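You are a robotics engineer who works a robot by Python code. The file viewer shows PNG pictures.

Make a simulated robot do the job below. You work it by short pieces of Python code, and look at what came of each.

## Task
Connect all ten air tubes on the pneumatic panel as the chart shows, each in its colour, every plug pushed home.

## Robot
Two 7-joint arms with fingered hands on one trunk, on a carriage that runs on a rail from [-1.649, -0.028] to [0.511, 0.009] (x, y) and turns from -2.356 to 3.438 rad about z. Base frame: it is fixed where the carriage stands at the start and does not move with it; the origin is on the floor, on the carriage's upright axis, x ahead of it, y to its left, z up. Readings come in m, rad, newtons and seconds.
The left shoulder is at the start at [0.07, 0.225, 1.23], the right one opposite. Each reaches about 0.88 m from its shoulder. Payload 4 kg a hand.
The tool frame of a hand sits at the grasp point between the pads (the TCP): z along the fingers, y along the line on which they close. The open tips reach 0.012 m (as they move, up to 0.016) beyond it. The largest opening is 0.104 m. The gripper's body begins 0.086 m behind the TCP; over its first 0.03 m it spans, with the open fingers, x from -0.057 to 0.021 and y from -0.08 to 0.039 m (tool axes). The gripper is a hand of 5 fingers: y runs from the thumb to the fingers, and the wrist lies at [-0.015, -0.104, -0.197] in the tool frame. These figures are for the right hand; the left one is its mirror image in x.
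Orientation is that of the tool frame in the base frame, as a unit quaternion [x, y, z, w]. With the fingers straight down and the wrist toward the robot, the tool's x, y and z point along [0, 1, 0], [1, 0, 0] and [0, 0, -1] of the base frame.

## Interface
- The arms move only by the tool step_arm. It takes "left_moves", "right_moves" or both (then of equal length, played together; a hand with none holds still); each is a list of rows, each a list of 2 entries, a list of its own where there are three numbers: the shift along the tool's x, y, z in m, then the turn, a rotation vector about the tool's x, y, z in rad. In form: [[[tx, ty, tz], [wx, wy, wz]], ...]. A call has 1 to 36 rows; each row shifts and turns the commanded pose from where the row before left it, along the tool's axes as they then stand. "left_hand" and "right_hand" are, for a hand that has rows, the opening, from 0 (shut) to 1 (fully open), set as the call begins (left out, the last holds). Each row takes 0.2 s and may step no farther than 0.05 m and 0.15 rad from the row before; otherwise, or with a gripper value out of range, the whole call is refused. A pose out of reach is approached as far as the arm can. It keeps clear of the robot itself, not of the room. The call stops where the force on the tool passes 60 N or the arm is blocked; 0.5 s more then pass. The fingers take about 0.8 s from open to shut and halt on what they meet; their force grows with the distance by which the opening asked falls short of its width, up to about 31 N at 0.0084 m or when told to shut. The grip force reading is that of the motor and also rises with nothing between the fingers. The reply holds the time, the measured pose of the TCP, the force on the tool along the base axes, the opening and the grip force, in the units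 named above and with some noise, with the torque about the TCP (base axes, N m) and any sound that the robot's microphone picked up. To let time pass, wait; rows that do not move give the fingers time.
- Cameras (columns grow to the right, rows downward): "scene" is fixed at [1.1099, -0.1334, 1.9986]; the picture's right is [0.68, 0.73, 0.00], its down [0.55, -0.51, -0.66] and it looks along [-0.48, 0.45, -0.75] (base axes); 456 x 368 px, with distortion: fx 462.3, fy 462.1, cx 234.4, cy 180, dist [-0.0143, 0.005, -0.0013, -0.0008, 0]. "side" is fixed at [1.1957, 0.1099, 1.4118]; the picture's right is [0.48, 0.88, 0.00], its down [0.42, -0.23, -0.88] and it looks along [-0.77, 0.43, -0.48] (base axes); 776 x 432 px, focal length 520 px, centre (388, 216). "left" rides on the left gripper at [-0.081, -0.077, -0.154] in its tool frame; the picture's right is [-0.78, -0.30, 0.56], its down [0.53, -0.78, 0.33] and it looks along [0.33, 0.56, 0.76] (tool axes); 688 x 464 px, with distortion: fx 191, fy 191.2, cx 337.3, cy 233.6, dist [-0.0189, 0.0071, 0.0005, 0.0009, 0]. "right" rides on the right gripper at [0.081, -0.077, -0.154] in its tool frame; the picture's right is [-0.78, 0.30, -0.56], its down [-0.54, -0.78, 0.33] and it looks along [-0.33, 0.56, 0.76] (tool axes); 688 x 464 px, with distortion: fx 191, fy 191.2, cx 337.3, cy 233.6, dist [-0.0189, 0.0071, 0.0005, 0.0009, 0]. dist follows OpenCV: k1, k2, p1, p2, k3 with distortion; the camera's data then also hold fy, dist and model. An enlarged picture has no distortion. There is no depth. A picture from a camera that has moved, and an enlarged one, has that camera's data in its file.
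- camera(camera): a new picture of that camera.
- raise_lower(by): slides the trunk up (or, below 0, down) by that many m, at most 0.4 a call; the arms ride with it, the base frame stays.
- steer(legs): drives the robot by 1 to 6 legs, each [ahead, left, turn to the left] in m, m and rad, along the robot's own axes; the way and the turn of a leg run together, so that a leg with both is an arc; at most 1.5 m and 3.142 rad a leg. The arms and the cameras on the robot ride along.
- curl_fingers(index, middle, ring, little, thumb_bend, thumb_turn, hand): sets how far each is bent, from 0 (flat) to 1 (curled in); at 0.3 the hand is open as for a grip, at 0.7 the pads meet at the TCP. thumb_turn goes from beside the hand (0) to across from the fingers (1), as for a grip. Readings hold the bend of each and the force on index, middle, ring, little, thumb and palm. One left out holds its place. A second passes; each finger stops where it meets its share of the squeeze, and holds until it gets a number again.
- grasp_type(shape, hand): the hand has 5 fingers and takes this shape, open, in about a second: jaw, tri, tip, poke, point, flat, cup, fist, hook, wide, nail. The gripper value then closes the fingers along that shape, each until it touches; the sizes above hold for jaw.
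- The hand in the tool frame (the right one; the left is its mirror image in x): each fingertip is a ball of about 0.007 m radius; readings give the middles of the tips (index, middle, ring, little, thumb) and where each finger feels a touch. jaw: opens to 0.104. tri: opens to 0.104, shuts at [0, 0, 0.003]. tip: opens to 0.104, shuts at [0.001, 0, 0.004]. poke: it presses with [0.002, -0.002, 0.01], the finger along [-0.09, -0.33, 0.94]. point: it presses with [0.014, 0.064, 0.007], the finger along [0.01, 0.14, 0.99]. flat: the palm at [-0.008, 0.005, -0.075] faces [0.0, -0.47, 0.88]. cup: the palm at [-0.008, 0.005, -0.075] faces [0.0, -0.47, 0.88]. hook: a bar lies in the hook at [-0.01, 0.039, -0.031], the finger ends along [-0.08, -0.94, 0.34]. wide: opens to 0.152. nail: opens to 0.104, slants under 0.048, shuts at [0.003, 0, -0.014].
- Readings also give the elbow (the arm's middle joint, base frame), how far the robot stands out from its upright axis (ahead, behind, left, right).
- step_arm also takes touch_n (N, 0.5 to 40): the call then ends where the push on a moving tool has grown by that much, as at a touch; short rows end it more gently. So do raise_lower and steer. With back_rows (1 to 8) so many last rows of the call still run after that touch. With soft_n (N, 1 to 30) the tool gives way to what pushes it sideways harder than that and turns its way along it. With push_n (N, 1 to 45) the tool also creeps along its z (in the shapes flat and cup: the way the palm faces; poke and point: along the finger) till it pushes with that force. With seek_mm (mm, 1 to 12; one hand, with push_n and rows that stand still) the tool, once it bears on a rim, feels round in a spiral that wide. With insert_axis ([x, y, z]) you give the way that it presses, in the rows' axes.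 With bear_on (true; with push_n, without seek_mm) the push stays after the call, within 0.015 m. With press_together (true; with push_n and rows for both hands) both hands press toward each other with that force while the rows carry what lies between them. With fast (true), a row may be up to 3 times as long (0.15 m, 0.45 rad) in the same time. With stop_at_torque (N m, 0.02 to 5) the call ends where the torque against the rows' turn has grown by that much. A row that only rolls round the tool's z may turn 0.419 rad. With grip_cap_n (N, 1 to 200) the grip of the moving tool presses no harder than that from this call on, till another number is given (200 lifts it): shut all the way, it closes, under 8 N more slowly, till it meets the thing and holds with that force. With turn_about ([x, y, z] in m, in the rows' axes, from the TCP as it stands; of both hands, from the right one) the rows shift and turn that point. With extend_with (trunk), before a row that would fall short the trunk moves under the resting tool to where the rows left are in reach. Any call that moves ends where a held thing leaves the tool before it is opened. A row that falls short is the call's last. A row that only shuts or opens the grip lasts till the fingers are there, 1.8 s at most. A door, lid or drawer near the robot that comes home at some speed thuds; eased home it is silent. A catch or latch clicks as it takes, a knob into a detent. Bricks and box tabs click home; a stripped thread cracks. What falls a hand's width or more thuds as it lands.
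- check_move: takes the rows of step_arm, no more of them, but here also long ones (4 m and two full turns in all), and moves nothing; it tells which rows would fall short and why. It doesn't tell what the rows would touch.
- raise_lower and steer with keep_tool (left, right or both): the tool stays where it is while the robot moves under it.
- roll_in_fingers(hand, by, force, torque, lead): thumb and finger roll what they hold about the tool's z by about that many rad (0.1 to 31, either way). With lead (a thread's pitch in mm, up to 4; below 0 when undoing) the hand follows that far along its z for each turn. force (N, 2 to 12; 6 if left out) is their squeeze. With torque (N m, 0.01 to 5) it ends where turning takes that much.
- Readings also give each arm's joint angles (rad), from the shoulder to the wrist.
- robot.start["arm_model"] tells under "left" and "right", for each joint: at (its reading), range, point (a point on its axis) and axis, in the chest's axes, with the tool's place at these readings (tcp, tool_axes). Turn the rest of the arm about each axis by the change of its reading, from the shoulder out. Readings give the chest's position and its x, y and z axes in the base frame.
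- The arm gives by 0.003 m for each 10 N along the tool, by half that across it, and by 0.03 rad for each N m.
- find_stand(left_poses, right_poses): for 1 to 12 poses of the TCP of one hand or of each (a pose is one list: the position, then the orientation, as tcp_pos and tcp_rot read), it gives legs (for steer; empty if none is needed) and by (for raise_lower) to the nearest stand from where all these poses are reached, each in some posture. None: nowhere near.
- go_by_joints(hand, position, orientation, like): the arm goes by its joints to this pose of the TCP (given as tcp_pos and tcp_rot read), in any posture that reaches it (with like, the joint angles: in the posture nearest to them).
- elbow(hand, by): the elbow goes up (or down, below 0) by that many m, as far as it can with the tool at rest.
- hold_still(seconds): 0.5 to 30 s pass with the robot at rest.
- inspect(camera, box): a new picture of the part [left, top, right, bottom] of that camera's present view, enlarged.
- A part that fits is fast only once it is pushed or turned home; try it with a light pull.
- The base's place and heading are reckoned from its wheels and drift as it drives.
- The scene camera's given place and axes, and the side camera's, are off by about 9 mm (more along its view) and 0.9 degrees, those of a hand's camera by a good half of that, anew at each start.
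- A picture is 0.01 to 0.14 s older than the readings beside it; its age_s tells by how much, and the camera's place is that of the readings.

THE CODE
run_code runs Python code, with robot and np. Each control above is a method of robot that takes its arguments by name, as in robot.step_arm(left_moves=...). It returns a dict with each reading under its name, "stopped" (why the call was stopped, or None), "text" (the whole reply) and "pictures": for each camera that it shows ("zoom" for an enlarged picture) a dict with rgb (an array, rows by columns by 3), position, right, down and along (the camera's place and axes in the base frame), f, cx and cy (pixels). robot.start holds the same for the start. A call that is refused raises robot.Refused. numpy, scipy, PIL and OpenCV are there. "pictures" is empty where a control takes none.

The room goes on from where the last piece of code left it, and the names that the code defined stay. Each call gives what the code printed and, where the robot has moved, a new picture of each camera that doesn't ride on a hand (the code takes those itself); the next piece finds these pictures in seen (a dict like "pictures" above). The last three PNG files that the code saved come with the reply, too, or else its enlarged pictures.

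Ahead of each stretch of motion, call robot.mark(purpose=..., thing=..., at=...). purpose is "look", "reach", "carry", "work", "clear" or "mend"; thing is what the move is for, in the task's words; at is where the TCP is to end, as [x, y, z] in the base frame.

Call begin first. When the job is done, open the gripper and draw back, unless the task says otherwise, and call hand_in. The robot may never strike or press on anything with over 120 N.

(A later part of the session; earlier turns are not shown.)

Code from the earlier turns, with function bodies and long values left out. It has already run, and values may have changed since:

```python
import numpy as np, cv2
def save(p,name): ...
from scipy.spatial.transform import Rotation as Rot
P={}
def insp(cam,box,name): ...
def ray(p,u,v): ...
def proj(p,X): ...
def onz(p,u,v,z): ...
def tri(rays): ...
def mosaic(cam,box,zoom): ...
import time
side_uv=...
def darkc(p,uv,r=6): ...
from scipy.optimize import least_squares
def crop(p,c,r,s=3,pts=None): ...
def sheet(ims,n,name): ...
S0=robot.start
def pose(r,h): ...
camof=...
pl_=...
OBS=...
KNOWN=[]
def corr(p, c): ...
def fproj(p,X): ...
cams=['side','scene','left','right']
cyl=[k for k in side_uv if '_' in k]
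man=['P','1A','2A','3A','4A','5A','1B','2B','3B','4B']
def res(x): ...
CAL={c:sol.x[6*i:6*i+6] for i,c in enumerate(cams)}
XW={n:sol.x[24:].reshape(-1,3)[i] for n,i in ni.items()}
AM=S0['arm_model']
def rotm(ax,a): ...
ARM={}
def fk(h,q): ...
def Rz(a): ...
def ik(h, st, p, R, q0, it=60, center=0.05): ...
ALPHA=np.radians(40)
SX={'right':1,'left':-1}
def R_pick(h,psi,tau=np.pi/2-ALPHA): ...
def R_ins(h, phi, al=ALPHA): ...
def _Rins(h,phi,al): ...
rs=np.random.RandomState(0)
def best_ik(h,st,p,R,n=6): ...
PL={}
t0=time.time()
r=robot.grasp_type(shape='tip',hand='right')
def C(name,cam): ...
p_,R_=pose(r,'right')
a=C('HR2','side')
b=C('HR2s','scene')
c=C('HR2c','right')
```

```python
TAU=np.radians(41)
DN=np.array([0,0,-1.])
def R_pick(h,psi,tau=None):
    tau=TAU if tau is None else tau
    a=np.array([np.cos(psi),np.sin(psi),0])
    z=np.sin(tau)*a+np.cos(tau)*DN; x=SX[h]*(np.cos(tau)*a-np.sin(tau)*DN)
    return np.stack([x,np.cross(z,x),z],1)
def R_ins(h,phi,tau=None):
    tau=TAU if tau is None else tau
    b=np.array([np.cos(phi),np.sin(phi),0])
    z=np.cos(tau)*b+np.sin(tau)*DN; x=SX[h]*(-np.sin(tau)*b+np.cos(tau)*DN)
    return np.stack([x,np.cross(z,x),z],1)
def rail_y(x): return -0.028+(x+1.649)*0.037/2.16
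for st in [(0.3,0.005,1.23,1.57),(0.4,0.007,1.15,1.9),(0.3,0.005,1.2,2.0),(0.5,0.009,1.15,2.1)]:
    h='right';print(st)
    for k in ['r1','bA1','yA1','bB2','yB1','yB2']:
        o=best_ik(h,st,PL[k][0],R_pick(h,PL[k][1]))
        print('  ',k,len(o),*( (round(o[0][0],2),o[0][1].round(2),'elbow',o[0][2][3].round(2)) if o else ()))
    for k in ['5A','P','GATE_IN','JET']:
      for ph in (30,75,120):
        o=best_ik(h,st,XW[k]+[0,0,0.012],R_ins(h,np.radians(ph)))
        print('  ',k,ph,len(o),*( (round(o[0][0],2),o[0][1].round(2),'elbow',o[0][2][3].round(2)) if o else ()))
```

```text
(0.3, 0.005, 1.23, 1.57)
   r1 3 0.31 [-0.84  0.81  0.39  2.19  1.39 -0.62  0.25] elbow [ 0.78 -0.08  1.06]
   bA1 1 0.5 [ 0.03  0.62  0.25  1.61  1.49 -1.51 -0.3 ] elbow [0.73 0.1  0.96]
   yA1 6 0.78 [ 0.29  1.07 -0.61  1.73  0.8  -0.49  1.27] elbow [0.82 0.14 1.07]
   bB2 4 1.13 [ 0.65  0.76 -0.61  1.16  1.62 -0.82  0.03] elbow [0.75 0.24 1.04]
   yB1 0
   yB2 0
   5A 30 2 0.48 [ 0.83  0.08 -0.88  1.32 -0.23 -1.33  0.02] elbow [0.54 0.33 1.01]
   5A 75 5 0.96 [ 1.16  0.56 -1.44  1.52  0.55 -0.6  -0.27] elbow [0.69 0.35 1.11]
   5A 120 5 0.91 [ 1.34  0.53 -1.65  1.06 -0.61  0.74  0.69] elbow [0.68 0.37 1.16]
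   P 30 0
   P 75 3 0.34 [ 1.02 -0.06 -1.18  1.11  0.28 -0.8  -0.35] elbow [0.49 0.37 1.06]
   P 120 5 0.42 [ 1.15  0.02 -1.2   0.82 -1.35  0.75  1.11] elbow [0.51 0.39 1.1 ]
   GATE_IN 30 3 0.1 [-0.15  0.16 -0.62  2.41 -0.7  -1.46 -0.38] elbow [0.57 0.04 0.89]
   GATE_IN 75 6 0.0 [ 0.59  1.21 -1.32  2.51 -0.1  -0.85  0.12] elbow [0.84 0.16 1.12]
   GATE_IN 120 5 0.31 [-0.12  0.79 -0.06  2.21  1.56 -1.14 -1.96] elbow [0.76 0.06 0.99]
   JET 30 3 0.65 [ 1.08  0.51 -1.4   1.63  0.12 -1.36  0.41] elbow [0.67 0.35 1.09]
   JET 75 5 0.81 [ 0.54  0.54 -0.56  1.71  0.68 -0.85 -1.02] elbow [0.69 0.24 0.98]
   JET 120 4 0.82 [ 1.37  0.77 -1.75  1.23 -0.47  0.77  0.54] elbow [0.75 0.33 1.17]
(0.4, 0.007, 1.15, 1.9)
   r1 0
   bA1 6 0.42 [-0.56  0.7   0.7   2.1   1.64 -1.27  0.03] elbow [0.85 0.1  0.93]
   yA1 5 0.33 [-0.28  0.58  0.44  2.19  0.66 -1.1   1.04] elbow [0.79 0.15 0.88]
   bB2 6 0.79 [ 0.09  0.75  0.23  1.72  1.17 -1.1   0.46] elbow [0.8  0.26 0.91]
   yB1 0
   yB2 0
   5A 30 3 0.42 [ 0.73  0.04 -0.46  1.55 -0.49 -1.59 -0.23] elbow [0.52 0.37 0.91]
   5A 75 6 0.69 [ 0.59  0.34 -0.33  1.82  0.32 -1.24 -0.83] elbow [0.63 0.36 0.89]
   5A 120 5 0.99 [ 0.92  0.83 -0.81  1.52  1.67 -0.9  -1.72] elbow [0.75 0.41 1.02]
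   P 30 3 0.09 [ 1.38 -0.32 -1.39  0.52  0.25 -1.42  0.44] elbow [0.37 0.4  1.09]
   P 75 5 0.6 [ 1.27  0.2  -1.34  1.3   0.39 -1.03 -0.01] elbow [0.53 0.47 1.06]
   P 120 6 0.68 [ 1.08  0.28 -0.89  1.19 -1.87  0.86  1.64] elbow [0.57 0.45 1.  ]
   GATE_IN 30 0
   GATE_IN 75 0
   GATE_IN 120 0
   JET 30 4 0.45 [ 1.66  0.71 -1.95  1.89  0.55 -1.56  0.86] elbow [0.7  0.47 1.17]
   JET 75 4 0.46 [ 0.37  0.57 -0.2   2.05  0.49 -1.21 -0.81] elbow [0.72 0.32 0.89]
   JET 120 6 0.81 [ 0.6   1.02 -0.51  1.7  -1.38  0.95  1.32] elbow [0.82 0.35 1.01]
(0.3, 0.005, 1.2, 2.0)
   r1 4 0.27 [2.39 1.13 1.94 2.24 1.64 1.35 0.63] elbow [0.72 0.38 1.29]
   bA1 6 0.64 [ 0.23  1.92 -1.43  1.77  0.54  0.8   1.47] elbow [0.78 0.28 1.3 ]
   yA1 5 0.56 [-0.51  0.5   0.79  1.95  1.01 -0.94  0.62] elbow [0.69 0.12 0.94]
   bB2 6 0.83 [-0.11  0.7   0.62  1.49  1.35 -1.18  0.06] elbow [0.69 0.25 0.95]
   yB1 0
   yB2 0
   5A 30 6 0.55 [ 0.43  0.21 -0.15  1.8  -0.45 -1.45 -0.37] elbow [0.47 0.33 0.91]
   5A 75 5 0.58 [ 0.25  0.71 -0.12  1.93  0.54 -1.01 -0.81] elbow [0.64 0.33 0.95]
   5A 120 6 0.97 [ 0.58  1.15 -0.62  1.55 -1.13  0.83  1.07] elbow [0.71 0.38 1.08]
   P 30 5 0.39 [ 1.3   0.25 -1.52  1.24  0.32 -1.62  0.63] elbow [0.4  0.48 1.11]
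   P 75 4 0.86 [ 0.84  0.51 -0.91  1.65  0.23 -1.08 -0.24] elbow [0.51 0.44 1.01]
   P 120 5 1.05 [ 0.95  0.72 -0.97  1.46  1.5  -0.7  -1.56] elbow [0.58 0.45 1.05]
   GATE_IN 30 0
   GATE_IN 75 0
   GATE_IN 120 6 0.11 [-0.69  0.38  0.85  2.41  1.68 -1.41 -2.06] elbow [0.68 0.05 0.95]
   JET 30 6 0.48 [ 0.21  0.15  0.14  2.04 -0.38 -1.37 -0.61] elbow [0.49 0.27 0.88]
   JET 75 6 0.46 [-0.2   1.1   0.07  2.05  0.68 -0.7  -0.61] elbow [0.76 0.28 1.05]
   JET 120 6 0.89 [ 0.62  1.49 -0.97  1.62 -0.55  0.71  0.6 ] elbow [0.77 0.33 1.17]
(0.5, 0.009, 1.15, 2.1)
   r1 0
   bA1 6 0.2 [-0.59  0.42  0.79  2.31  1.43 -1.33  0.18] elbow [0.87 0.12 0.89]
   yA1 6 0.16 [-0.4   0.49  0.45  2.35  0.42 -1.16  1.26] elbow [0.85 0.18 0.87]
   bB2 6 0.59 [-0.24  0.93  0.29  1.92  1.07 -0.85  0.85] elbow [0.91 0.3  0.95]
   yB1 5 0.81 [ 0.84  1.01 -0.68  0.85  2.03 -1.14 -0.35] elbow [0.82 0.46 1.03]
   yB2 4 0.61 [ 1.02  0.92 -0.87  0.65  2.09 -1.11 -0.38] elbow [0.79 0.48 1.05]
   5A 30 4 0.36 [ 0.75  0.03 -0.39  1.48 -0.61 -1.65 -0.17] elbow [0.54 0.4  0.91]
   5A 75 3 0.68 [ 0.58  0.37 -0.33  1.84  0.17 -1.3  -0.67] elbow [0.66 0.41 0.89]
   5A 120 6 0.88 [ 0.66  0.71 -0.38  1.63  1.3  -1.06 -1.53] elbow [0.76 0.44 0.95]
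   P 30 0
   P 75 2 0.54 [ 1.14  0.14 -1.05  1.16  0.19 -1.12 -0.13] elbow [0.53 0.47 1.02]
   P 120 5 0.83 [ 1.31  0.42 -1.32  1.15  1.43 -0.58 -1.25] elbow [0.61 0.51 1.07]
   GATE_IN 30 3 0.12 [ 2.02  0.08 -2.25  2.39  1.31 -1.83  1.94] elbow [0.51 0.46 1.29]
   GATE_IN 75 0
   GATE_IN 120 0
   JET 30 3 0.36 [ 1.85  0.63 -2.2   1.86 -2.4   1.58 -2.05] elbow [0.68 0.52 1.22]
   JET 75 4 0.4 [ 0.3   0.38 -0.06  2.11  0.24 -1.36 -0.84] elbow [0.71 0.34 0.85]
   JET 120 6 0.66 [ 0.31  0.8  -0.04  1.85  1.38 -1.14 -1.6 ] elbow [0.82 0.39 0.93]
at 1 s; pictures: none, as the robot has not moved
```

```python
def track(h,st,poses,q0,it=6):
    q=np.array(q0);out=[]
    for p,R in poses:
        q,e,m,pts=ik(h,st,p,R,q,it=it+8,center=0.03); out.append((q,e,m,pts))
    return out
qpick=np.array([0.4,0.9,-0.5,1.5,1.2,-0.7,0.5]); qins=np.array([0.6,0.6,-0.7,1.7,0.5,-0.8,-0.5])
def score(h,st,p,R,q0):
    q,e,m,pts=ik(h,st,p,R,q0,it=30)
    return (m if e<0.002 else -e*10),q,pts
t0=time.time();resu=[]
for x in (0.25,0.32,0.39,0.46):
  for hd in (1.35,1.57,1.8,2.0):
    for z in (1.23,1.3,1.37):
        st=(x,rail_y(x),z,hd)
        s=[score('right',st,PL[k][0],R_pick('right',PL[k][1]),qpick)[0] for k in ['r1','bA1','yA1','bB2']]
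        s+=[max(score('right',st,XW[k]+[0,0,0.012],R_ins('right',np.radians(ph)),qins)[0] for ph in (50,80,110)) for k in ['5A','JET','4A','GATE_OUT','GATE_IN','P','AIR']]
        resu.append((min(s),st,np.round(s,2)))
resu.sort(key=lambda t:-t[0])
for x in resu[:12]: print(round(x[0],2),np.round(x[1],2),x[2])
print(time.time()-t0)
a=corr(S0['pictures']['side'],CAL['side']);b=corr(S0['pictures']['scene'],CAL['scene'])
for n,u1,u2 in [('chart TR',(568,98),(347,73)),('chart TL',(439,64),(246,26)),('chart BR',(503,230),(308,157)),('table FR',None,(329,364)),('table FL',(185,145),None),('table BL',(383,112),None)]:
    if u1 and u2: print(n,*tri([ray(a,*u1),ray(b,*u2)]))
    elif u1: print(n,onz(a,*u1,0.857))
    else: print(n,onz(b,*u2,0.857))
print(onz(C('SCENE','scene'),650,85,0.857))
```

```text
0.37 [0.25 0.   1.37 1.8 ] [0.37 0.8  1.14 0.66 1.08 0.99 1.07 0.41 0.54 0.81 0.71]
0.21 [0.25 0.   1.37 1.57] [0.53 0.84 1.21 0.21 0.9  1.16 0.81 0.51 0.5  0.4  0.32]
0.21 [0.39 0.01 1.37 1.8 ] [0.29 0.83 0.91 1.06 0.92 0.95 0.88 0.56 0.4  0.41 0.21]
0.19 [0.32 0.01 1.3  1.57] [0.42 0.95 0.91 0.97 0.81 0.96 0.74 0.38 0.35 0.33 0.19]
0.18 [0.32 0.01 1.37 1.8 ] [0.18 0.8  0.93 0.92 1.01 0.95 0.91 0.46 0.45 0.64 0.5 ]
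0.17 [0.46 0.01 1.37 2.  ] [0.17 0.54 0.76 1.19 1.14 0.84 1.05 0.48 0.4  0.54 0.29]
0.17 [0.25 0.   1.23 1.57] [0.44 0.81 0.87 1.   0.99 0.86 0.91 0.17 0.28 0.58 0.46]
0.11 [0.25 0.   1.23 1.35] [0.5  0.75 1.03 0.68 0.69 0.94 0.6  0.32 0.41 0.19 0.11]
0.11 [0.39 0.01 1.3  1.8 ] [0.11 0.7  0.7  1.18 1.05 1.   0.97 0.43 0.21 0.53 0.34]
0.06 [0.32 0.01 1.23 1.57] [0.06 0.85 0.75 1.11 0.87 1.01 0.8  0.23 0.2  0.4  0.26]
0.05 [0.39 0.01 1.37 2.  ] [0.05 0.5  0.66 1.07 0.98 0.81 1.13 0.51 0.35 0.78 0.58]
0.04 [0.25 0.   1.23 1.8 ] [0.43 0.55 0.48 1.03 1.03 0.83 1.04 0.04 0.2  0.93 0.78]
22.146892786026
chart TR [0.446  0.9472 1.1286] [np.float64(0.002384063776623401), np.float64(0.002384063776623807)]
chart TL [0.0221 0.9115 1.1227] [np.float64(0.0011028672942289756), np.float64(0.0011028672942286783)]
chart BR [0.458  0.7998 0.8615] [np.float64(0.00012668882302885998), np.float64(0.00012668882302880306)]
table FR [0.9613 0.3129 0.857 ]
table FL [-0.4253  0.2939  0.857 ]
table BL [-0.4436  0.9924  0.857 ]
[0.034  0.7614 0.857 ]
at 1 s; pictures: none, as the robot has not moved
```

```python
def brief(r,h='right'):
    print('t',r['t'],'stopped',r['stopped'],'| pos',r[h+'_tcp_pos'],'F',r[h+'_wrist_force'],'T',r[h+'_wrist_torque'],'open',r[h+'_opening'],'grip',r[h+'_finger_force'])
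    print('   q',r[h+'_joint angles'],'elbow',r[h+'_elbow'],'chest',r['chest position'],'base',r['robot x, y, heading'])
    known=('t:','left_','right_','trunk travel','robot x','stands out','chest ')
    ex=[l for l in r['text'].split('\n') if not l.startswith(known) or 'touch' in l]
    if ex: print('   ',ex)
robot.mark(purpose='reach',thing='blue tube on the right (stand facing the panel)',at=[0.065,0.59,1.21])
r=robot.raise_lower(by=0.13); brief(r)
r=robot.steer(legs=[[0.29,0.006,0],[0,0,1.75]]); brief(r); brief(r,'left')
ST=r
p=robot.camera(camera='right')['pictures']['right']; save(p,'r1.png')
```

```text
t 3.0 stopped None | pos [0.613, 0.1204, 1.2077] F [0.0, 0.5, -0.3] T [0.01, -0.03, -0.01] open 0.1039 grip 0.0
   q [1.688, -0.021, -1.59, 1.292, -2.08, 1.426, -1.787] elbow [0.4061, -0.1993, 1.3996] chest [-0.0005, -0.0003, 1.3598] base [0.0003, -0.0014, -0.0]
t 9.1 stopped None | pos [0.06, 0.586, 1.2079] F [0.0, 0.5, 0.5] T [0.0, 0.0, 0.0] open 0.1039 grip 0.0
   q [1.689, -0.021, -1.588, 1.292, -2.08, 1.428, -1.787] elbow [0.4118, 0.4428, 1.4003] chest [0.2883, 0.0041, 1.3611] base [0.286, 0.0064, 1.753]
t 9.1 stopped None | pos [-0.3319, 0.0884, 1.2409] F [0.2, -0.5, 0.1] T [0.02, 0.02, -0.01] open 0.1037 grip 0.0
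   q [-0.888, 0.791, 1.726, 1.986, 1.621, -1.745, -0.361] elbow [-0.1654, -0.189, 1.221] chest [0.2883, 0.0041, 1.3611] base [0.286, 0.0064, 1.753]
at 9 s; pictures: scene, side, r1.png
```

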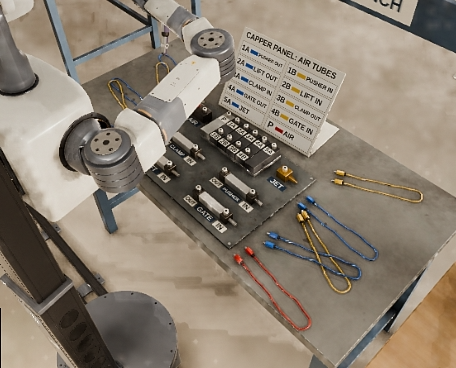

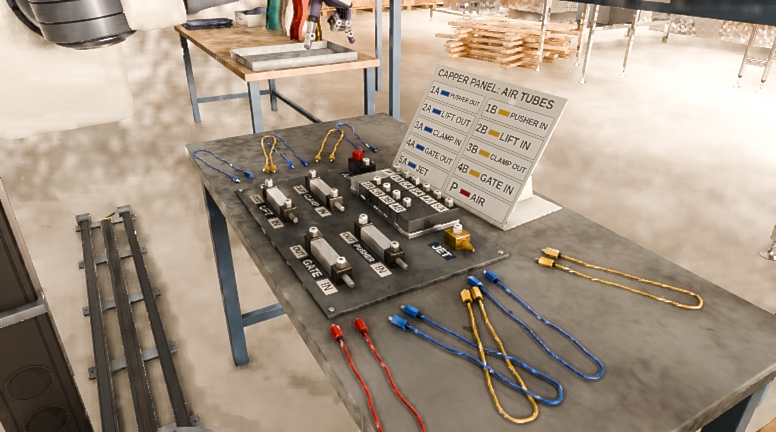

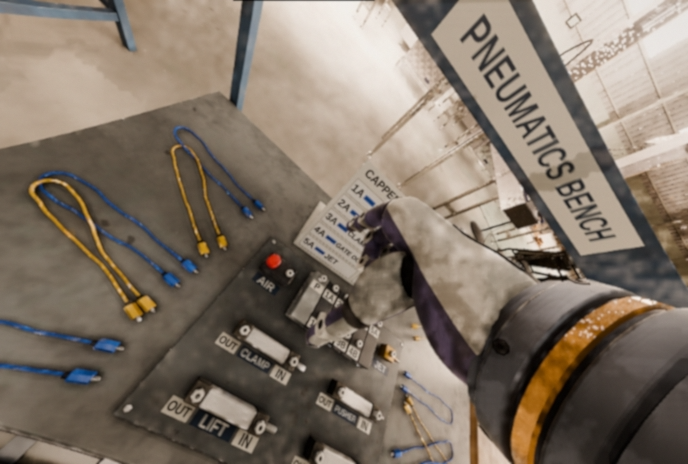

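```python
P['R1']=mosaic('right',[10,110,410,464],4); save(P['R1'],'R1.png')
```

```text
at 9 s; pictures: R1.png
```

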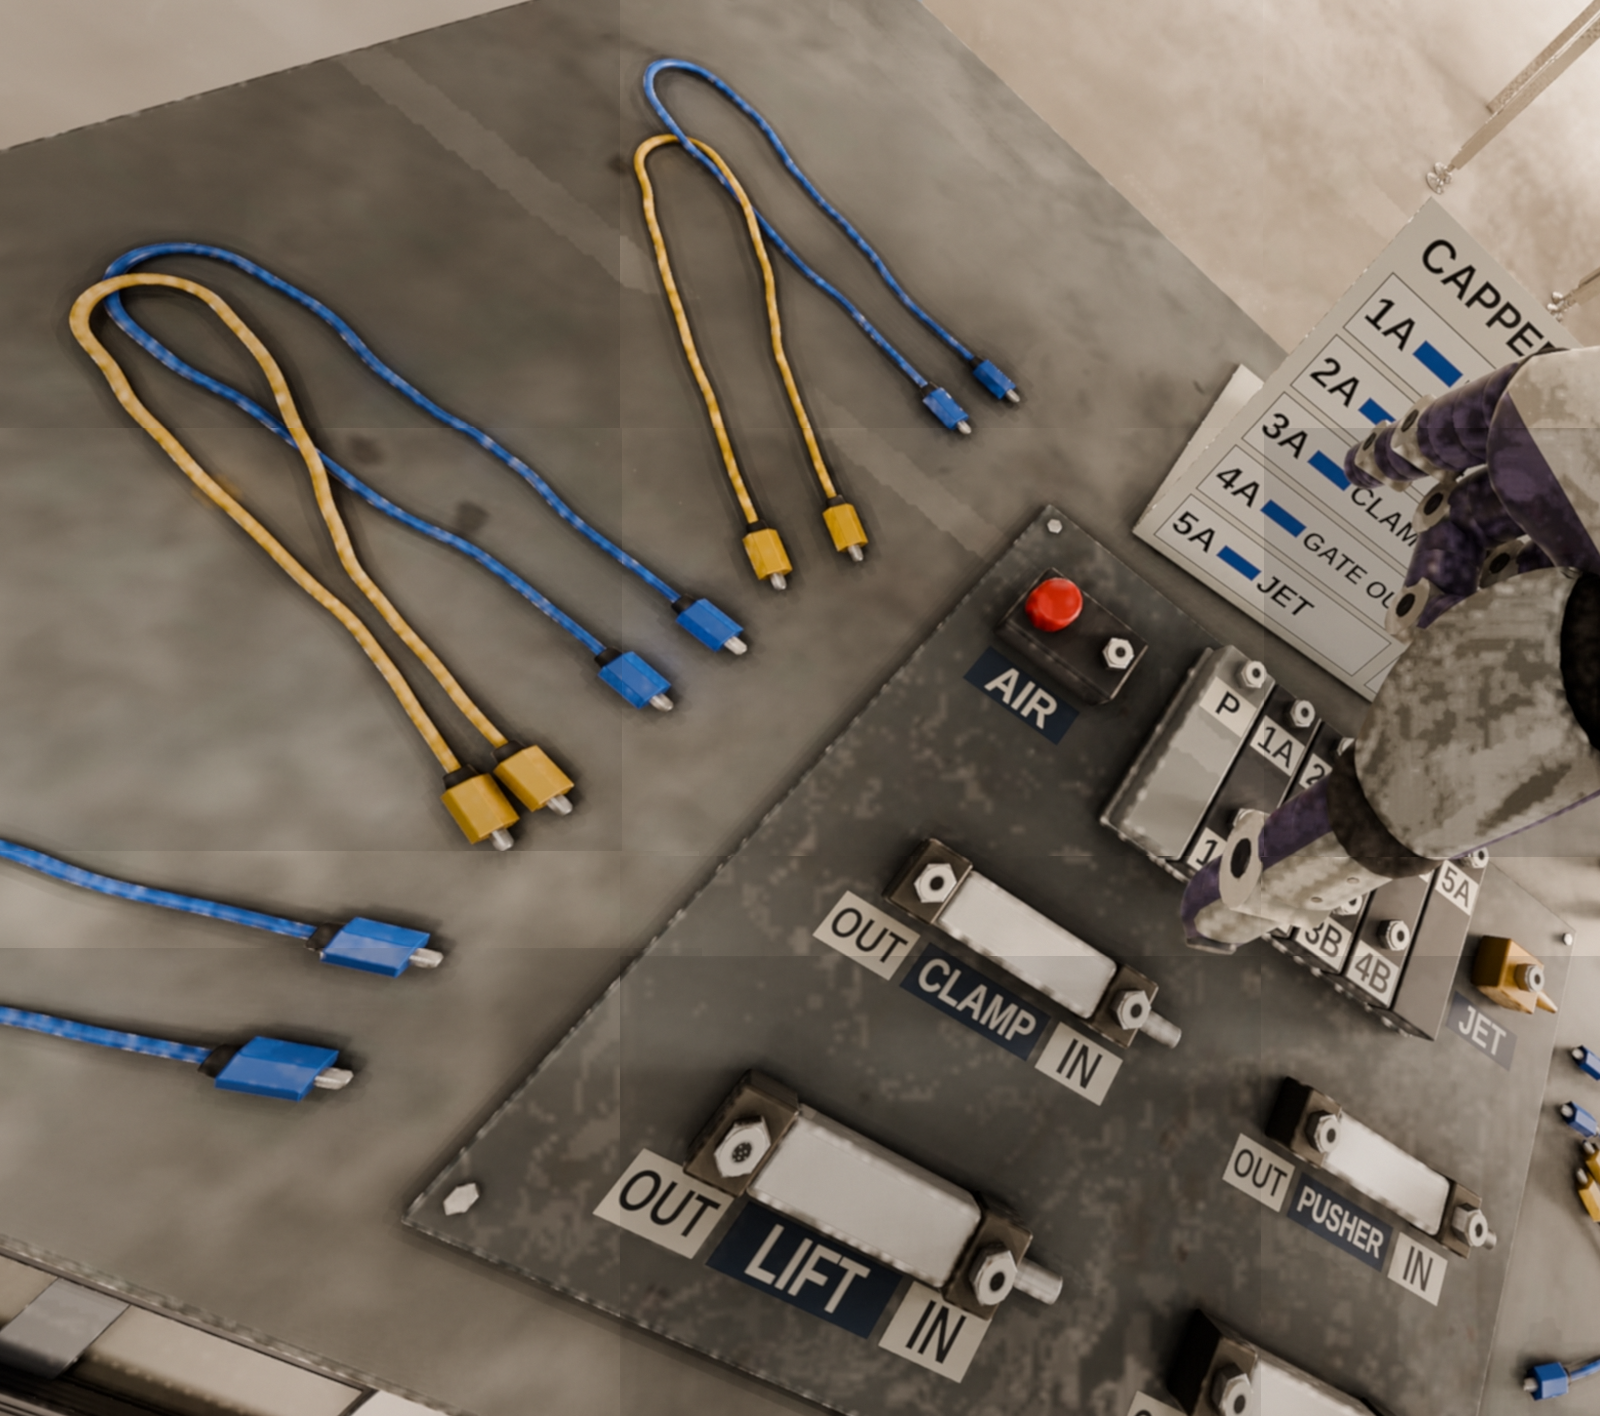

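```python
PORTS=list(side_uv.keys())
def topview(p,c,half,res,z=None):
    n=int(round(half/res)); g=np.arange(-n,n+1)*res
    X,Y=np.meshgrid(c[0]+g,c[1]-g)
    W=np.stack([X.ravel(),Y.ravel(),np.full(X.size,c[2] if z is None else z)],1)
    uv=(proj(p,W) if 'dist' in p else fproj(p,W)).astype(np.float32).reshape(X.shape+(2,))
    uv[(((W-p['position'])@p['along'])<=0.01).reshape(X.shape)]=-10
    return cv2.remap(p['rgb'],uv[...,0],uv[...,1],cv2.INTER_LINEAR)
def find_port(p,X,search=0.006,res=0.0002):
    im=topview(p,X,search+0.0066,res); g=cv2.cvtColor(im,cv2.COLOR_RGB2GRAY).astype(np.float32)
    n=int(0.0062/res); yy,xx=np.mgrid[-n:n+1,-n:n+1]; rr=np.hypot(xx,yy)*res
    T=np.clip((rr-0.0031)/0.0008+0.5,0,1).astype(np.float32); M=(rr<=0.0062).astype(np.float32)
    S=np.nan_to_num(cv2.matchTemplate(g,T,cv2.TM_CCOEFF_NORMED,mask=M),nan=0,posinf=0,neginf=0)
    j,i=np.unravel_index(S.argmax(),S.shape); s=S[j,i]; di=dj=0
    if 0<i<S.shape[1]-1 and 0<j<S.shape[0]-1:
        di=0.5*(S[j,i-1]-S[j,i+1])/(S[j,i-1]-2*s+S[j,i+1]-1e-9); dj=0.5*(S[j-1,i]-S[j+1,i])/(S[j-1,i]-2*s+S[j+1,i]-1e-9)
    else: s=0
    c=(S.shape[0]-1)/2
    Xn=X+np.array([(i+di-c)*res,-(j+dj-c)*res,0])
    return Xn,fproj(p,Xn)[0],s
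# stands: reported base frame -> world
STAND={0:np.zeros(3),1:np.zeros(3)}; STC={0:np.zeros(2),1:np.array([0.286,0.0064])}; standof={'L0':0,'L0b':0,'R0':0,'R1':1}; CUR=1
camof['R1']='right'
def b2w(s,d=None):
    d=STAND[s] if d is None else d; R=Rz(d[2]); c=np.r_[STC[s],0]; return R,c-R@c+np.r_[d[:2],0]
def toW(p,s,d=None):
    R,t=b2w(s,d); q=dict(p); q['position']=R@p['position']+t
    for k in('right','down','along'): q[k]=R@p[k]
    return q
def W(name):
    q=corr(P[name],CAL[camof[name]])
    return toW(q,standof[name]) if name in standof else q
def add_ports(name,search=0.006,thr=0.85,verbose=True,only=None):
    q=W(name);H,Wd=q['rgb'].shape[:2];out=[]
    OBS[:]=[o for o in OBS if not(o[0]==name and o[1] in PORTS)]
    for k in (only or PORTS):
        if (XW[k]-q['position'])@q['along']<0.03: continue
        u,v=fproj(q,XW[k])[0]
        if not(10<u<Wd-10 and 10<v<H-10): continue
        X,uv,s=find_port(q,XW[k],search)
        if s>thr: OBS.append((name,k,tuple(uv),0.7))
        out.append(f"{k}{'' if s>thr else '(x)'} {s:.2f} {((X-XW[k])[:2]*1000).round(1)}")
    if verbose: print(name,'; '.join(out))
for n in ['SIDE','SCENE','L0']: add_ports(n,thr=0.75)
add_ports('R1',0.012)
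```

```text
SIDE LIFT_OUT 0.96 [ 0.5 -0.1]; LIFT_IN 0.98 [ 0.3 -0.2]; CLAMP_OUT 0.97 [ 0.6 -0.1]; CLAMP_IN 0.96 [ 0.4 -0.1]; GATE_OUT 0.98 [ 0.  -0.1]; GATE_IN 0.98 [ 0.  -0.1]; PUSHER_OUT 0.96 [ 0.3 -0.1]; PUSHER_IN 0.96 [-0.1 -0.1]; AIR 0.96 [ 1.6 -0.6]; JET 0.98 [-0.  -0.1]; P 0.97 [ 0.4 -0.2]; 1A 0.97 [ 0.3 -0. ]; 2A 0.97 [ 0.2 -0. ]; 3A 0.98 [0.1 0. ]; 4A 0.98 [-0.1  0. ]; 5A 0.98 [-0.1  0.1]; 1B 0.94 [ 0.2 -0. ]; 2B 0.96 [ 0.2 -0. ]; 3B 0.97 [0.  0.1]; 4B 0.98 [ 0.1 -0.1]
SCENE LIFT_OUT 0.97 [ 0.1 -0.2]; LIFT_IN 0.96 [0.1 0.1]; CLAMP_OUT 0.97 [ 0.  -0.1]; CLAMP_IN 0.98 [0.2 0. ]; GATE_OUT 0.97 [-0.  -0.1]; GATE_IN 0.97 [-0.1  0. ]; PUSHER_OUT 0.97 [ 0. -0.]; PUSHER_IN 0.97 [-0.  -0.2]; AIR 0.97 [ 0.4 -0.2]; JET 0.98 [0.1 0. ]; P 0.97 [-0.1 -0. ]; 1A 0.97 [-0.1  0.1]; 2A 0.97 [-0. -0.]; 3A 0.97 [ 0. -0.]; 4A 0.97 [ 0.1 -0. ]; 5A 0.98 [ 0.1 -0. ]; 1B 0.97 [-0.1  0. ]; 2B 0.97 [ 0.1 -0. ]; 3B 0.97 [-0.1  0. ]; 4B 0.97 [-0.1  0.2]
L0 LIFT_OUT 0.98 [0. 0.]; LIFT_IN 0.95 [-0.   0.1]; CLAMP_OUT 0.98 [0. 0.]; CLAMP_IN 0.98 [0.1 0. ]; GATE_OUT 0.98 [-0.1 -0.1]; GATE_IN 0.98 [ 0.1 -0.1]; PUSHER_OUT 0.98 [-0.1  0.1]; PUSHER_IN 0.98 [-0.3  0. ]; AIR 0.98 [-0. -0.]; JET 0.98 [-0.  0.]; P(x) 0.43 [-0.5 -3. ]; 1A(x) 0.69 [ 0.2 -0.1]; 2A 0.98 [0.  0.1]; 3A 0.98 [-0.   0.1]; 4A 0.98 [0.  0.1]; 5A 0.98 [0.1 0.1]; 1B 0.98 [-0. -0.]; 2B 0.98 [0.1 0. ]; 3B 0.98 [0.1 0.1]; 4B 0.98 [0.3 0. ]
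R1 LIFT_OUT 0.96 [ 6.5 -3. ]; LIFT_IN 0.98 [ 7.7 -3.4]; CLAMP_OUT 0.98 [ 6.6 -2.1]; CLAMP_IN 0.98 [ 8.1 -2.1]; GATE_OUT(x) 0.64 [ 9.5 -2.9]; PUSHER_OUT 0.97 [10.2 -2.3]; PUSHER_IN 0.97 [12.5 -2.4]; AIR 0.97 [ 6.8 -0.7]; JET(x) 0.00 [12.6  0. ]; P 0.97 [8.  0.1]; 1A 0.96 [8.7 0.3]; 2A(x) 0.50 [-6.9 -6.8]; 3A(x) 0.73 [-1.5 -2.8]; 4A(x) 0.80 [-2.7 -9.3]; 5A 0.86 [12.   0.8]; 1B(x) 0.49 [ 12.4 -12.1]; 2B(x) 0.67 [-12.1  -5.9]; 3B(x) 0.77 [10.7 -1.4]; 4B 0.97 [10.9 -0.8]
at 9 s; pictures: none, as the robot has not moved
```

```python
def stand(r):
    c=r['chest position'];ax=np.array(r['chest axes']); return (c[0],c[1],c[2],np.arctan2(ax[0][1],ax[0][0]))
print(ST['chest axes'],stand(ST))
R_=R_pick('right',PL['bB2'][1]); p_=PL['bB2'][0]+[0,0,0.12]
for q0 in ([0.4,0.9,-0.5,1.5,1.2,-0.7,0.5],[0.9,1.2,-1.2,1.3,1.2,-0.3,0.8]):
    q,e,m,pts=ik('right',stand(ST),p_,R_,q0); print(q.round(2),e,m,pts[3])
q,e,m,pts=ik('right',stand(ST),p_,R_,[0.4,0.9,-0.5,1.5,1.2,-0.7,0.5])
robot.mark(purpose='reach',thing='blue tube, plug for 5A',at=[float(x) for x in PL['bB2'][0]])
r=robot.go_by_joints(hand='right',position=[float(x) for x in p_],orientation=[float(x) for x in Rot.from_matrix(R_).as_quat()],like=[float(x) for x in q]); brief(r)
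p=robot.camera(camera='right')['pictures']['right']; save(p,'r1.png')
```

```text
[[-0.1776, 0.9841, 0.0002], [-0.9841, -0.1776, -0.0003], [-0.0003, -0.0003, 1.0]] (0.2883, 0.0041, 1.3611, np.float64(1.7493439589719335))
[ 0.3   0.88 -0.21  1.26  1.63 -0.85 -0.01] 3.1938425087170934e-16 1.1607997374901755 [0.7388 0.2405 1.1577]
[ 0.41  1.04 -0.55  1.26  1.91 -0.67 -0.06] 1.548255400372308e-16 0.9554090434651026 [0.7657 0.25   1.2025]
t 15.1 stopped None | pos [0.5907, 0.6604, 0.9859] F [0.9, 0.7, 0.0] T [0.02, -0.02, -0.01] open 0.1039 grip 0.1
   q [0.29, 0.873, -0.19, 1.267, 1.606, -0.859, 0.002] elbow [0.7382, 0.2399, 1.1525] chest [0.2886, 0.0045, 1.3607] base [0.286, 0.0064, 1.753]
at 15 s; pictures: scene, side, r1.png
```

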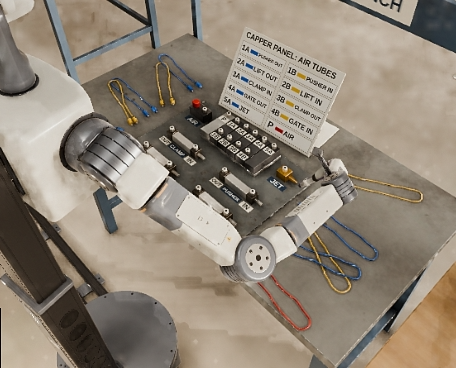

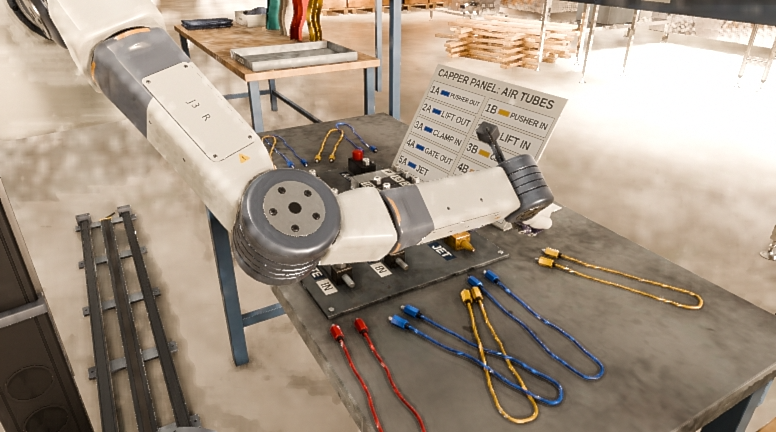

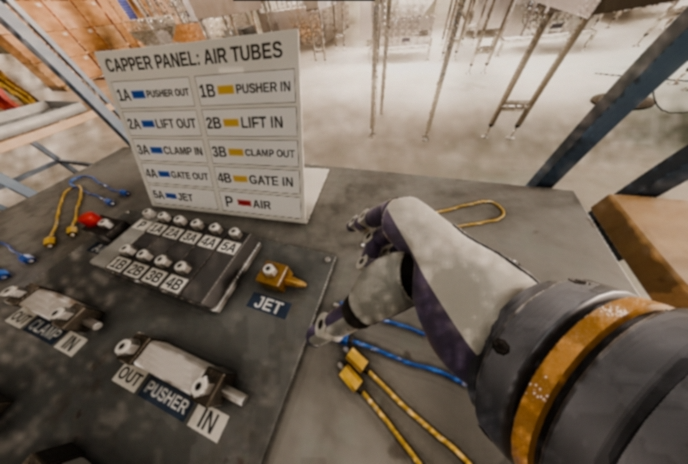

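```python
def hpic(name,h,box,zoom):
    P[name]=mosaic(h,box,zoom); camof[name]=h; standof[name]=CUR; return P[name]
hpic('R2','right',[0,190,420,420],4); save(P['R2'],'R2.png')
add_ports('R2',0.015)
OBS+=[('R1',k,v,s) for k,v,s in [('sFL',(461,1197),1.5),('sBL',(1054,525),1.5),('sBR',(1568,938),1.5),('bC1_t',(351,1078),3),('bC2_t',(440,959),3),('yC1_t',(506,847),3),('yC2_t',(567,810),3),('bD1_t',(669,707),3),('bD2_t',(743,651),3),('yD1_t',(781,586),3),('yD2_t',(858,557),3),('bE2_t',(1017,400),3)]]
def BA(verbose=True):
    global XW,CAL,STAND
    names=sorted({o[1] for o in OBS}); ni={n:i for i,n in enumerate(names)}
    X0=[XW[n] if n in XW else tri([ray(W(o[0]),*o[2]) for o in OBS if o[1]==n])[0] for n in names]
    pics=sorted({o[0] for o in OBS}|{k[0] for k in KNOWN})
    hp=[p for p in pics if p in standof]; sts=[s for s in STAND if s!=0]
    by={p:(np.array([ni[o[1]] for o in OBS if o[0]==p],int),np.array([o[2] for o in OBS if o[0]==p],float).reshape(-1,2),np.array([o[3] for o in OBS if o[0]==p],float)) for p in pics}
    n1=24;n2=n1+3*len(sts);n3=n2+6*len(hp)
    groups=[(cyl,1e-4),(man,1e-4),(['sFL','sFR','sBR','sBL'],2e-4),([n for n in names if n.endswith('_t')],7e-4)]
    def res(x):
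        Cc={c:x[6*i:6*i+6] for i,c in enumerate(cams)}; D={0:np.zeros(3),**{s:x[n1+3*i:n1+3*i+3] for i,s in enumerate(sts)}}
        N={p:x[n2+6*i:n2+6*i+6] for i,p in enumerate(hp)}; X=x[n3:].reshape(-1,3); r=[];Q={}
        for p in pics:
            q=corr(P[p],Cc[camof[p]]+N.get(p,0))
            if p in standof: q=toW(q,standof[p],D[standof[p]])
            Q[p]=q; i,uv,s=by[p]
            if len(i): r.append(((fproj(q,X[i])-uv)/s[:,None]).ravel())
        for kn in KNOWN:
            pic,Xk,uv,s=kn[:4]
            if len(kn)>4: R,t=b2w(kn[4],D[kn[4]]); Xk=R@Xk+t
            r.append((fproj(Q[pic],Xk)[0]-uv)/s)
        for c in cams:
            k=1 if c in('side','scene') else 0.55
            r+=[Cc[c][:3]/(0.009*k),Cc[c][3:]/(np.array([0.005,0.005,0.008])*k)]
        for s in sts: r.append(D[s]/[0.008,0.008,0.015])
        for p in hp: r.append(N[p]/np.array([0.0012]*3+[0.0006]*3))
        for g,s in groups:
            z=X[[ni[n] for n in g],2]; r.append((z-z.mean())/s)
        return np.concatenate(r)
    x0=np.r_[np.ravel([CAL[c] for c in cams]),np.ravel([STAND[s] for s in sts]),np.zeros(6*len(hp)),np.ravel(X0)]
    sol=least_squares(res,x0,x_scale=0.001,loss='soft_l1',max_nfev=30); x=sol.x
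    CAL={c:x[6*i:6*i+6] for i,c in enumerate(cams)}
    for i,s in enumerate(sts): STAND[s]=x[n1+3*i:n1+3*i+3]
    for n,i in ni.items(): XW[n]=x[n3:].reshape(-1,3)[i]
    if verbose:
        sd=np.sqrt(np.diag(np.linalg.inv(sol.jac.T@sol.jac)))
        for i,c in enumerate(cams): print(c,CAL[c]*1000,'+-',(sd[6*i:6*i+6]*1000).round(1))
        print('stand',{s:(STAND[s]*1000).round(1) for s in sts},'rms',np.sqrt(np.mean(sol.fun**2)))
        for i,p in enumerate(hp): print('  ',p,(x[n2+6*i:n2+6*i+6]*1000).round(1))
    return sol
sol=BA()
for k in ['1A','5A','4B','JET','GATE_IN','LIFT_OUT','bB2_t','bB2_b']: print(k,XW[k])
```

```text
R2 CLAMP_OUT 0.97 [ 5.5 -4. ]; CLAMP_IN 0.98 [ 3.5 -4.6]; PUSHER_OUT 0.98 [ 2.4 -5.4]; PUSHER_IN 0.98 [ 2.1 -5.9]; AIR 0.96 [ 6.2 -4.2]; JET 0.98 [ 2.6 -4.4]; P 0.96 [ 3.6 -4.2]; 1A 0.96 [ 3.1 -4. ]; 2A 0.96 [ 2.6 -4. ]; 3A 0.97 [ 2.2 -3.9]; 4A 0.97 [ 2.  -3.9]; 5A 0.98 [ 1.9 -3.7]; 1B 0.97 [ 3.  -4.4]; 2B 0.97 [ 2.7 -4.5]; 3B 0.97 [ 2.2 -4.4]; 4B 0.98 [ 2.2 -4.6]
side [10.4501  1.1444 -3.8667 -3.3063 -2.5305  2.1193] +- [0.9 2.  1.3 2.1 1.1 2.2]
scene [-0.8686 -5.6299 -3.8949 -0.4239 -7.1421  4.6471] +- [1.6 1.8 1.8 2.6 2.4 2.9]
left [-5.1415  1.5056  5.0378 -1.4929 -2.8348  2.3919] +- [2.1 2.  2.2 1.3 1.8 1.3]
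right [ 2.697  -9.1506  2.8756  0.1795 -0.1156 -1.4587] +- [1.6 1.8 2.1 1.4 1.5 1.3]
stand {1: array([0.4, 2. , 2.3])} rms 0.28972197118187215
   L0 [ 0.   0.1  0.1 -0.  -0.2  0.1]
   L0b [-0.2 -0.   0.1 -0.   0.1 -0.1]
   R0 [ 0.1 -0.  -0.2  0.1  0.1 -0. ]
   R1 [-0.5 -0.4  0.1 -0.3  0.1 -0.1]
   R2 [ 0.6  0.1  0.3  0.2 -0.2  0.1]
1A [0.202  0.7062 0.9229]
5A [0.3781 0.7093 0.9229]
4B [0.3353 0.6295 0.9229]
JET [0.4688 0.668  0.913 ]
GATE_IN [0.4713 0.4129 0.914 ]
LIFT_OUT [0.0753 0.4057 0.914 ]
bB2_t [0.5715 0.6589 0.8672]
bB2_b [0.6115 0.6598 0.8674]
at 15 s; pictures: R2.png
```

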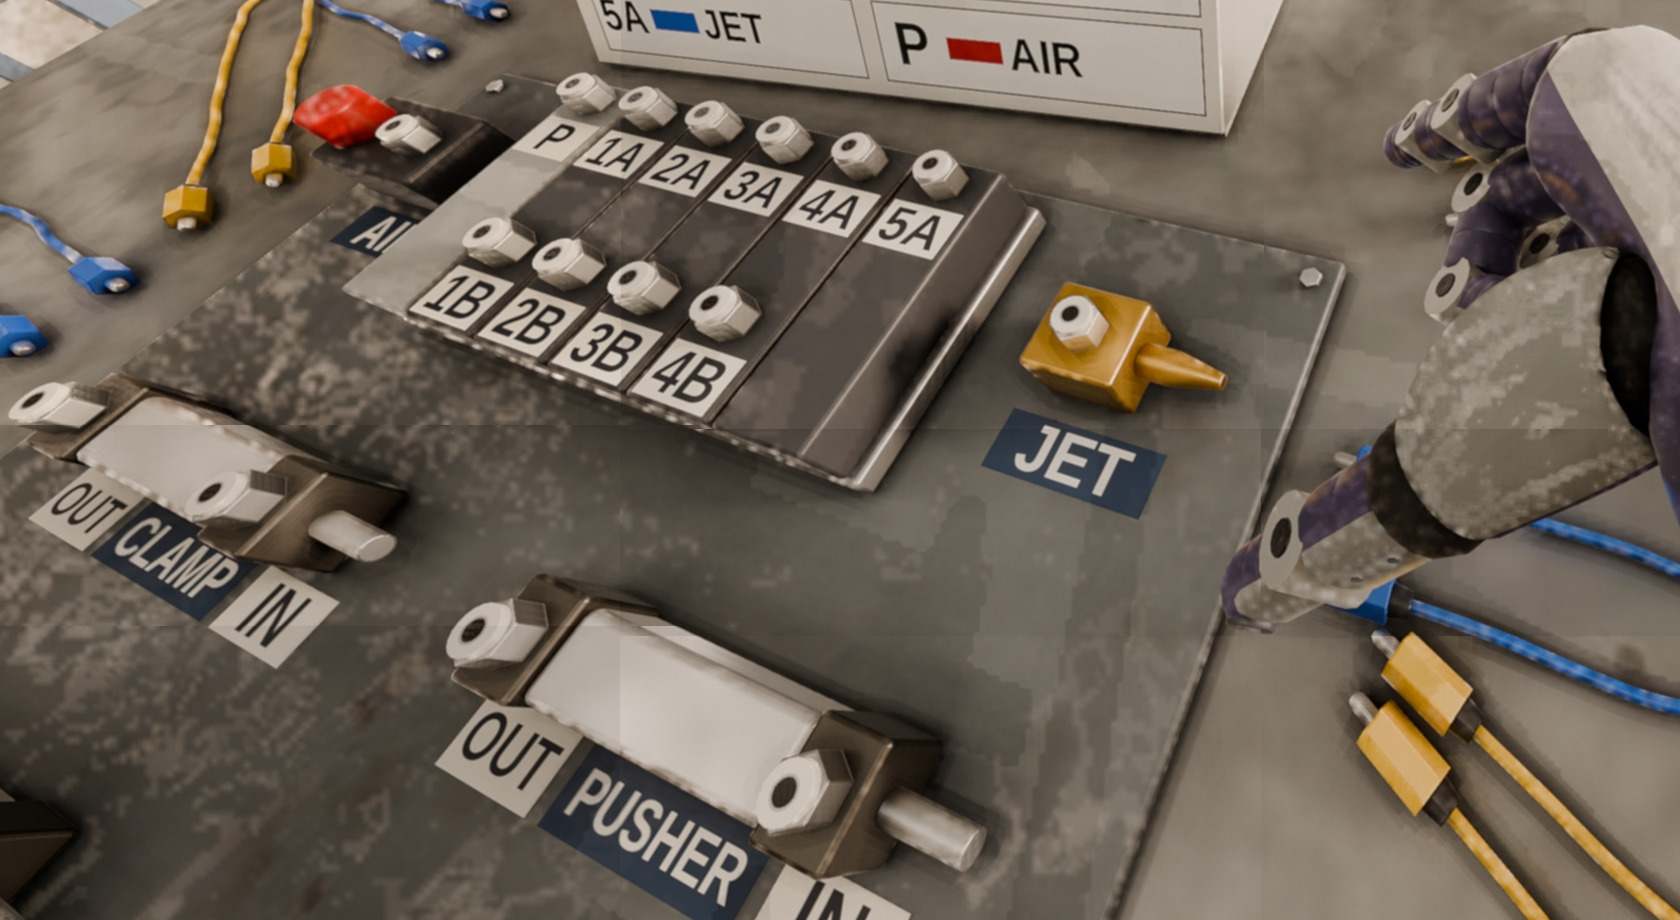

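```python
from scipy.ndimage import map_coordinates, distance_transform_edt, gaussian_filter
from scipy.spatial import ConvexHull
DIM=dict(Lb=0.023,Rc=0.0093,Ls=0.010,Lboot=0.008)
def cmask(rgb,col):
    hsv=cv2.cvtColor(rgb,cv2.COLOR_RGB2HSV).astype(int);H,S,V=hsv[...,0],hsv[...,1],hsv[...,2]
    if col=='b': m=(H>98)&(H<116)&(S>70)&(V>35)
    elif col=='y': m=(H>14)&(H<30)&(S>95)&(V>70)
    else: m=((H<8)|(H>172))&(S>110)&(V>60)
    return cv2.morphologyEx(m.astype(np.uint8),cv2.MORPH_CLOSE,np.ones((3,3),np.uint8))>0
def plug_axes(yaw,pitch,roll,F=np.eye(3)):
    return F@Rot.from_euler('ZYX',[yaw,pitch,roll]).as_matrix()
def plug_verts(c,R,Lb=None,Rc=None):
    Lb=Lb or DIM['Lb'];Rc=Rc or DIM['Rc']; an=np.arange(6)*np.pi/3
    ring=np.stack([0*an,Rc*np.cos(an),Rc*np.sin(an)],1)
    return np.vstack([ring+[Lb/2,0,0],ring-[Lb/2,0,0]])@R.T+c
def outline(q,V,n=60):
    uv=fproj(q,V); h=uv[ConvexHull(uv).vertices]; c=uv.mean(0)
    an=np.arange(n)*2*np.pi/n; d=np.stack([np.cos(an),np.sin(an)],1)
    e=np.roll(h,-1,0)-h; nn=np.stack([e[:,1],-e[:,0]],1); off=((h-c)*nn).sum(1); dn=d@nn.T
    t=np.where(dn>1e-9,off/np.maximum(dn,1e-9),1e9).min(1); return c+d*t[:,None]
def sdf(q,col,c,rad=0.035):
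    u,v=fproj(q,c)[0]; z=(c-q['position'])@q['along']; s=q['f']/z; r=int(rad*s*1.6)
    x0,y0=max(0,int(u)-r),max(0,int(v)-r); m=cmask(q['rgb'][y0:int(v)+r,x0:int(u)+r],col)
    d=np.where(m,-distance_transform_edt(m)+0.5,distance_transform_edt(~m)-0.5)
    return gaussian_filter(d,0.7)/s,np.array([x0,y0])
def fit_plug(views,col,c0,ypr0,sig=(0.01,0.01,0.001,0.5,0.05,0.3),F=np.eye(3),dims=False,scales=(0.002,0.0005)):
    Ds=[sdf(q,col,c0) for q in views]; x0=np.r_[c0,ypr0]; sig=np.array(sig)
    def res(x):
        V=plug_verts(x[:3],plug_axes(*x[3:6],F),*(x[6:8] if dims else ()))
        r=[map_coordinates(D,(outline(q,V)-o).T[::-1],order=1,mode='nearest') for q,(D,o) in zip(views,Ds)]
        return np.concatenate(r)
    x=np.r_[x0,[DIM['Lb'],DIM['Rc']] if dims else []]
    for sc in scales:
        def f(x):
            r=res(x); r=np.sign(r)*np.sqrt(np.log1p((r/sc)**2))
            return np.r_[r,(x[:6]-x0)/sig]
        x=least_squares(f,x,x_scale=np.r_[[0.001]*3,[0.05]*3,[0.001]*(len(x)-6)],diff_step=None,max_nfev=60).x
    return x,np.median(np.abs(res(x)))
def draw_plug(q,c,R,r=None,size=400,extra=None):
    u,v=fproj(q,c)[0]; r=r or int(0.034*q['f']/((c-q['position'])@q['along'])); s=size/(2*r)
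    M=np.array([[s,0,size/2-s*u],[0,s,size/2-s*v]]); im=cv2.warpAffine(q['rgb'],M,(size,size),flags=cv2.INTER_CUBIC)
    T=lambda X:(fproj(q,X)*s+M[:,2])
    uv=T(plug_verts(c,R)); h=uv[ConvexHull(uv).vertices]
    cv2.polylines(im,[(h*16).astype(np.int32)],True,(0,255,0),1,cv2.LINE_AA,4)
    a=R[:,0]
    for X in [c+a*(DIM['Lb']/2+DIM['Ls']),c-a*(DIM['Lb']/2+DIM['Lboot'])]+list(extra if extra is not None else []):
        cv2.drawMarker(im,tuple(int(round(w)) for w in T(X)[0]),(255,0,255),cv2.MARKER_CROSS,9,1)
    return im
ims=[]
for k,vs in [('bA1',['R0','SCENE_R','SIDE_R','L0b']),('r2',['R0','SCENE_R','SIDE_R','L0b']),('bB2',['SCENE_R','SIDE_R','L0b','R2'])]:
    c0=(XW[k+'_t']+XW[k+'_b'])/2; V=[W(v) for v in vs]
    x,e=fit_plug(V[:3] if k=='bB2' else V,k[0],c0,[PL[k][1],0,0],dims=True,sig=(0.01,0.01,0.003,0.5,0.1,0.3)); print(k,x,e)
    DIM['Lb'],DIM['Rc']=x[6:8]
    ims+=[draw_plug(q,x[:3],plug_axes(*x[3:6])) for q in V]
sheet(ims,4,'chk.png')
```

```text
bA1 [ 0.6223  0.4466  0.8674 -2.7023 -0.0117  0.0211  0.0238  0.0079] 0.0001821801885162151
r2 [ 0.6013  0.3868  0.8673  3.052  -0.0189 -0.0154  0.0238  0.0081] 0.00013037459639685543
bB2 [ 0.5908  0.6583  0.8685 -3.114  -0.0151  0.0936  0.0213  0.0074] 0.00025135392912543073
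at 15 s; pictures: chk.png
```

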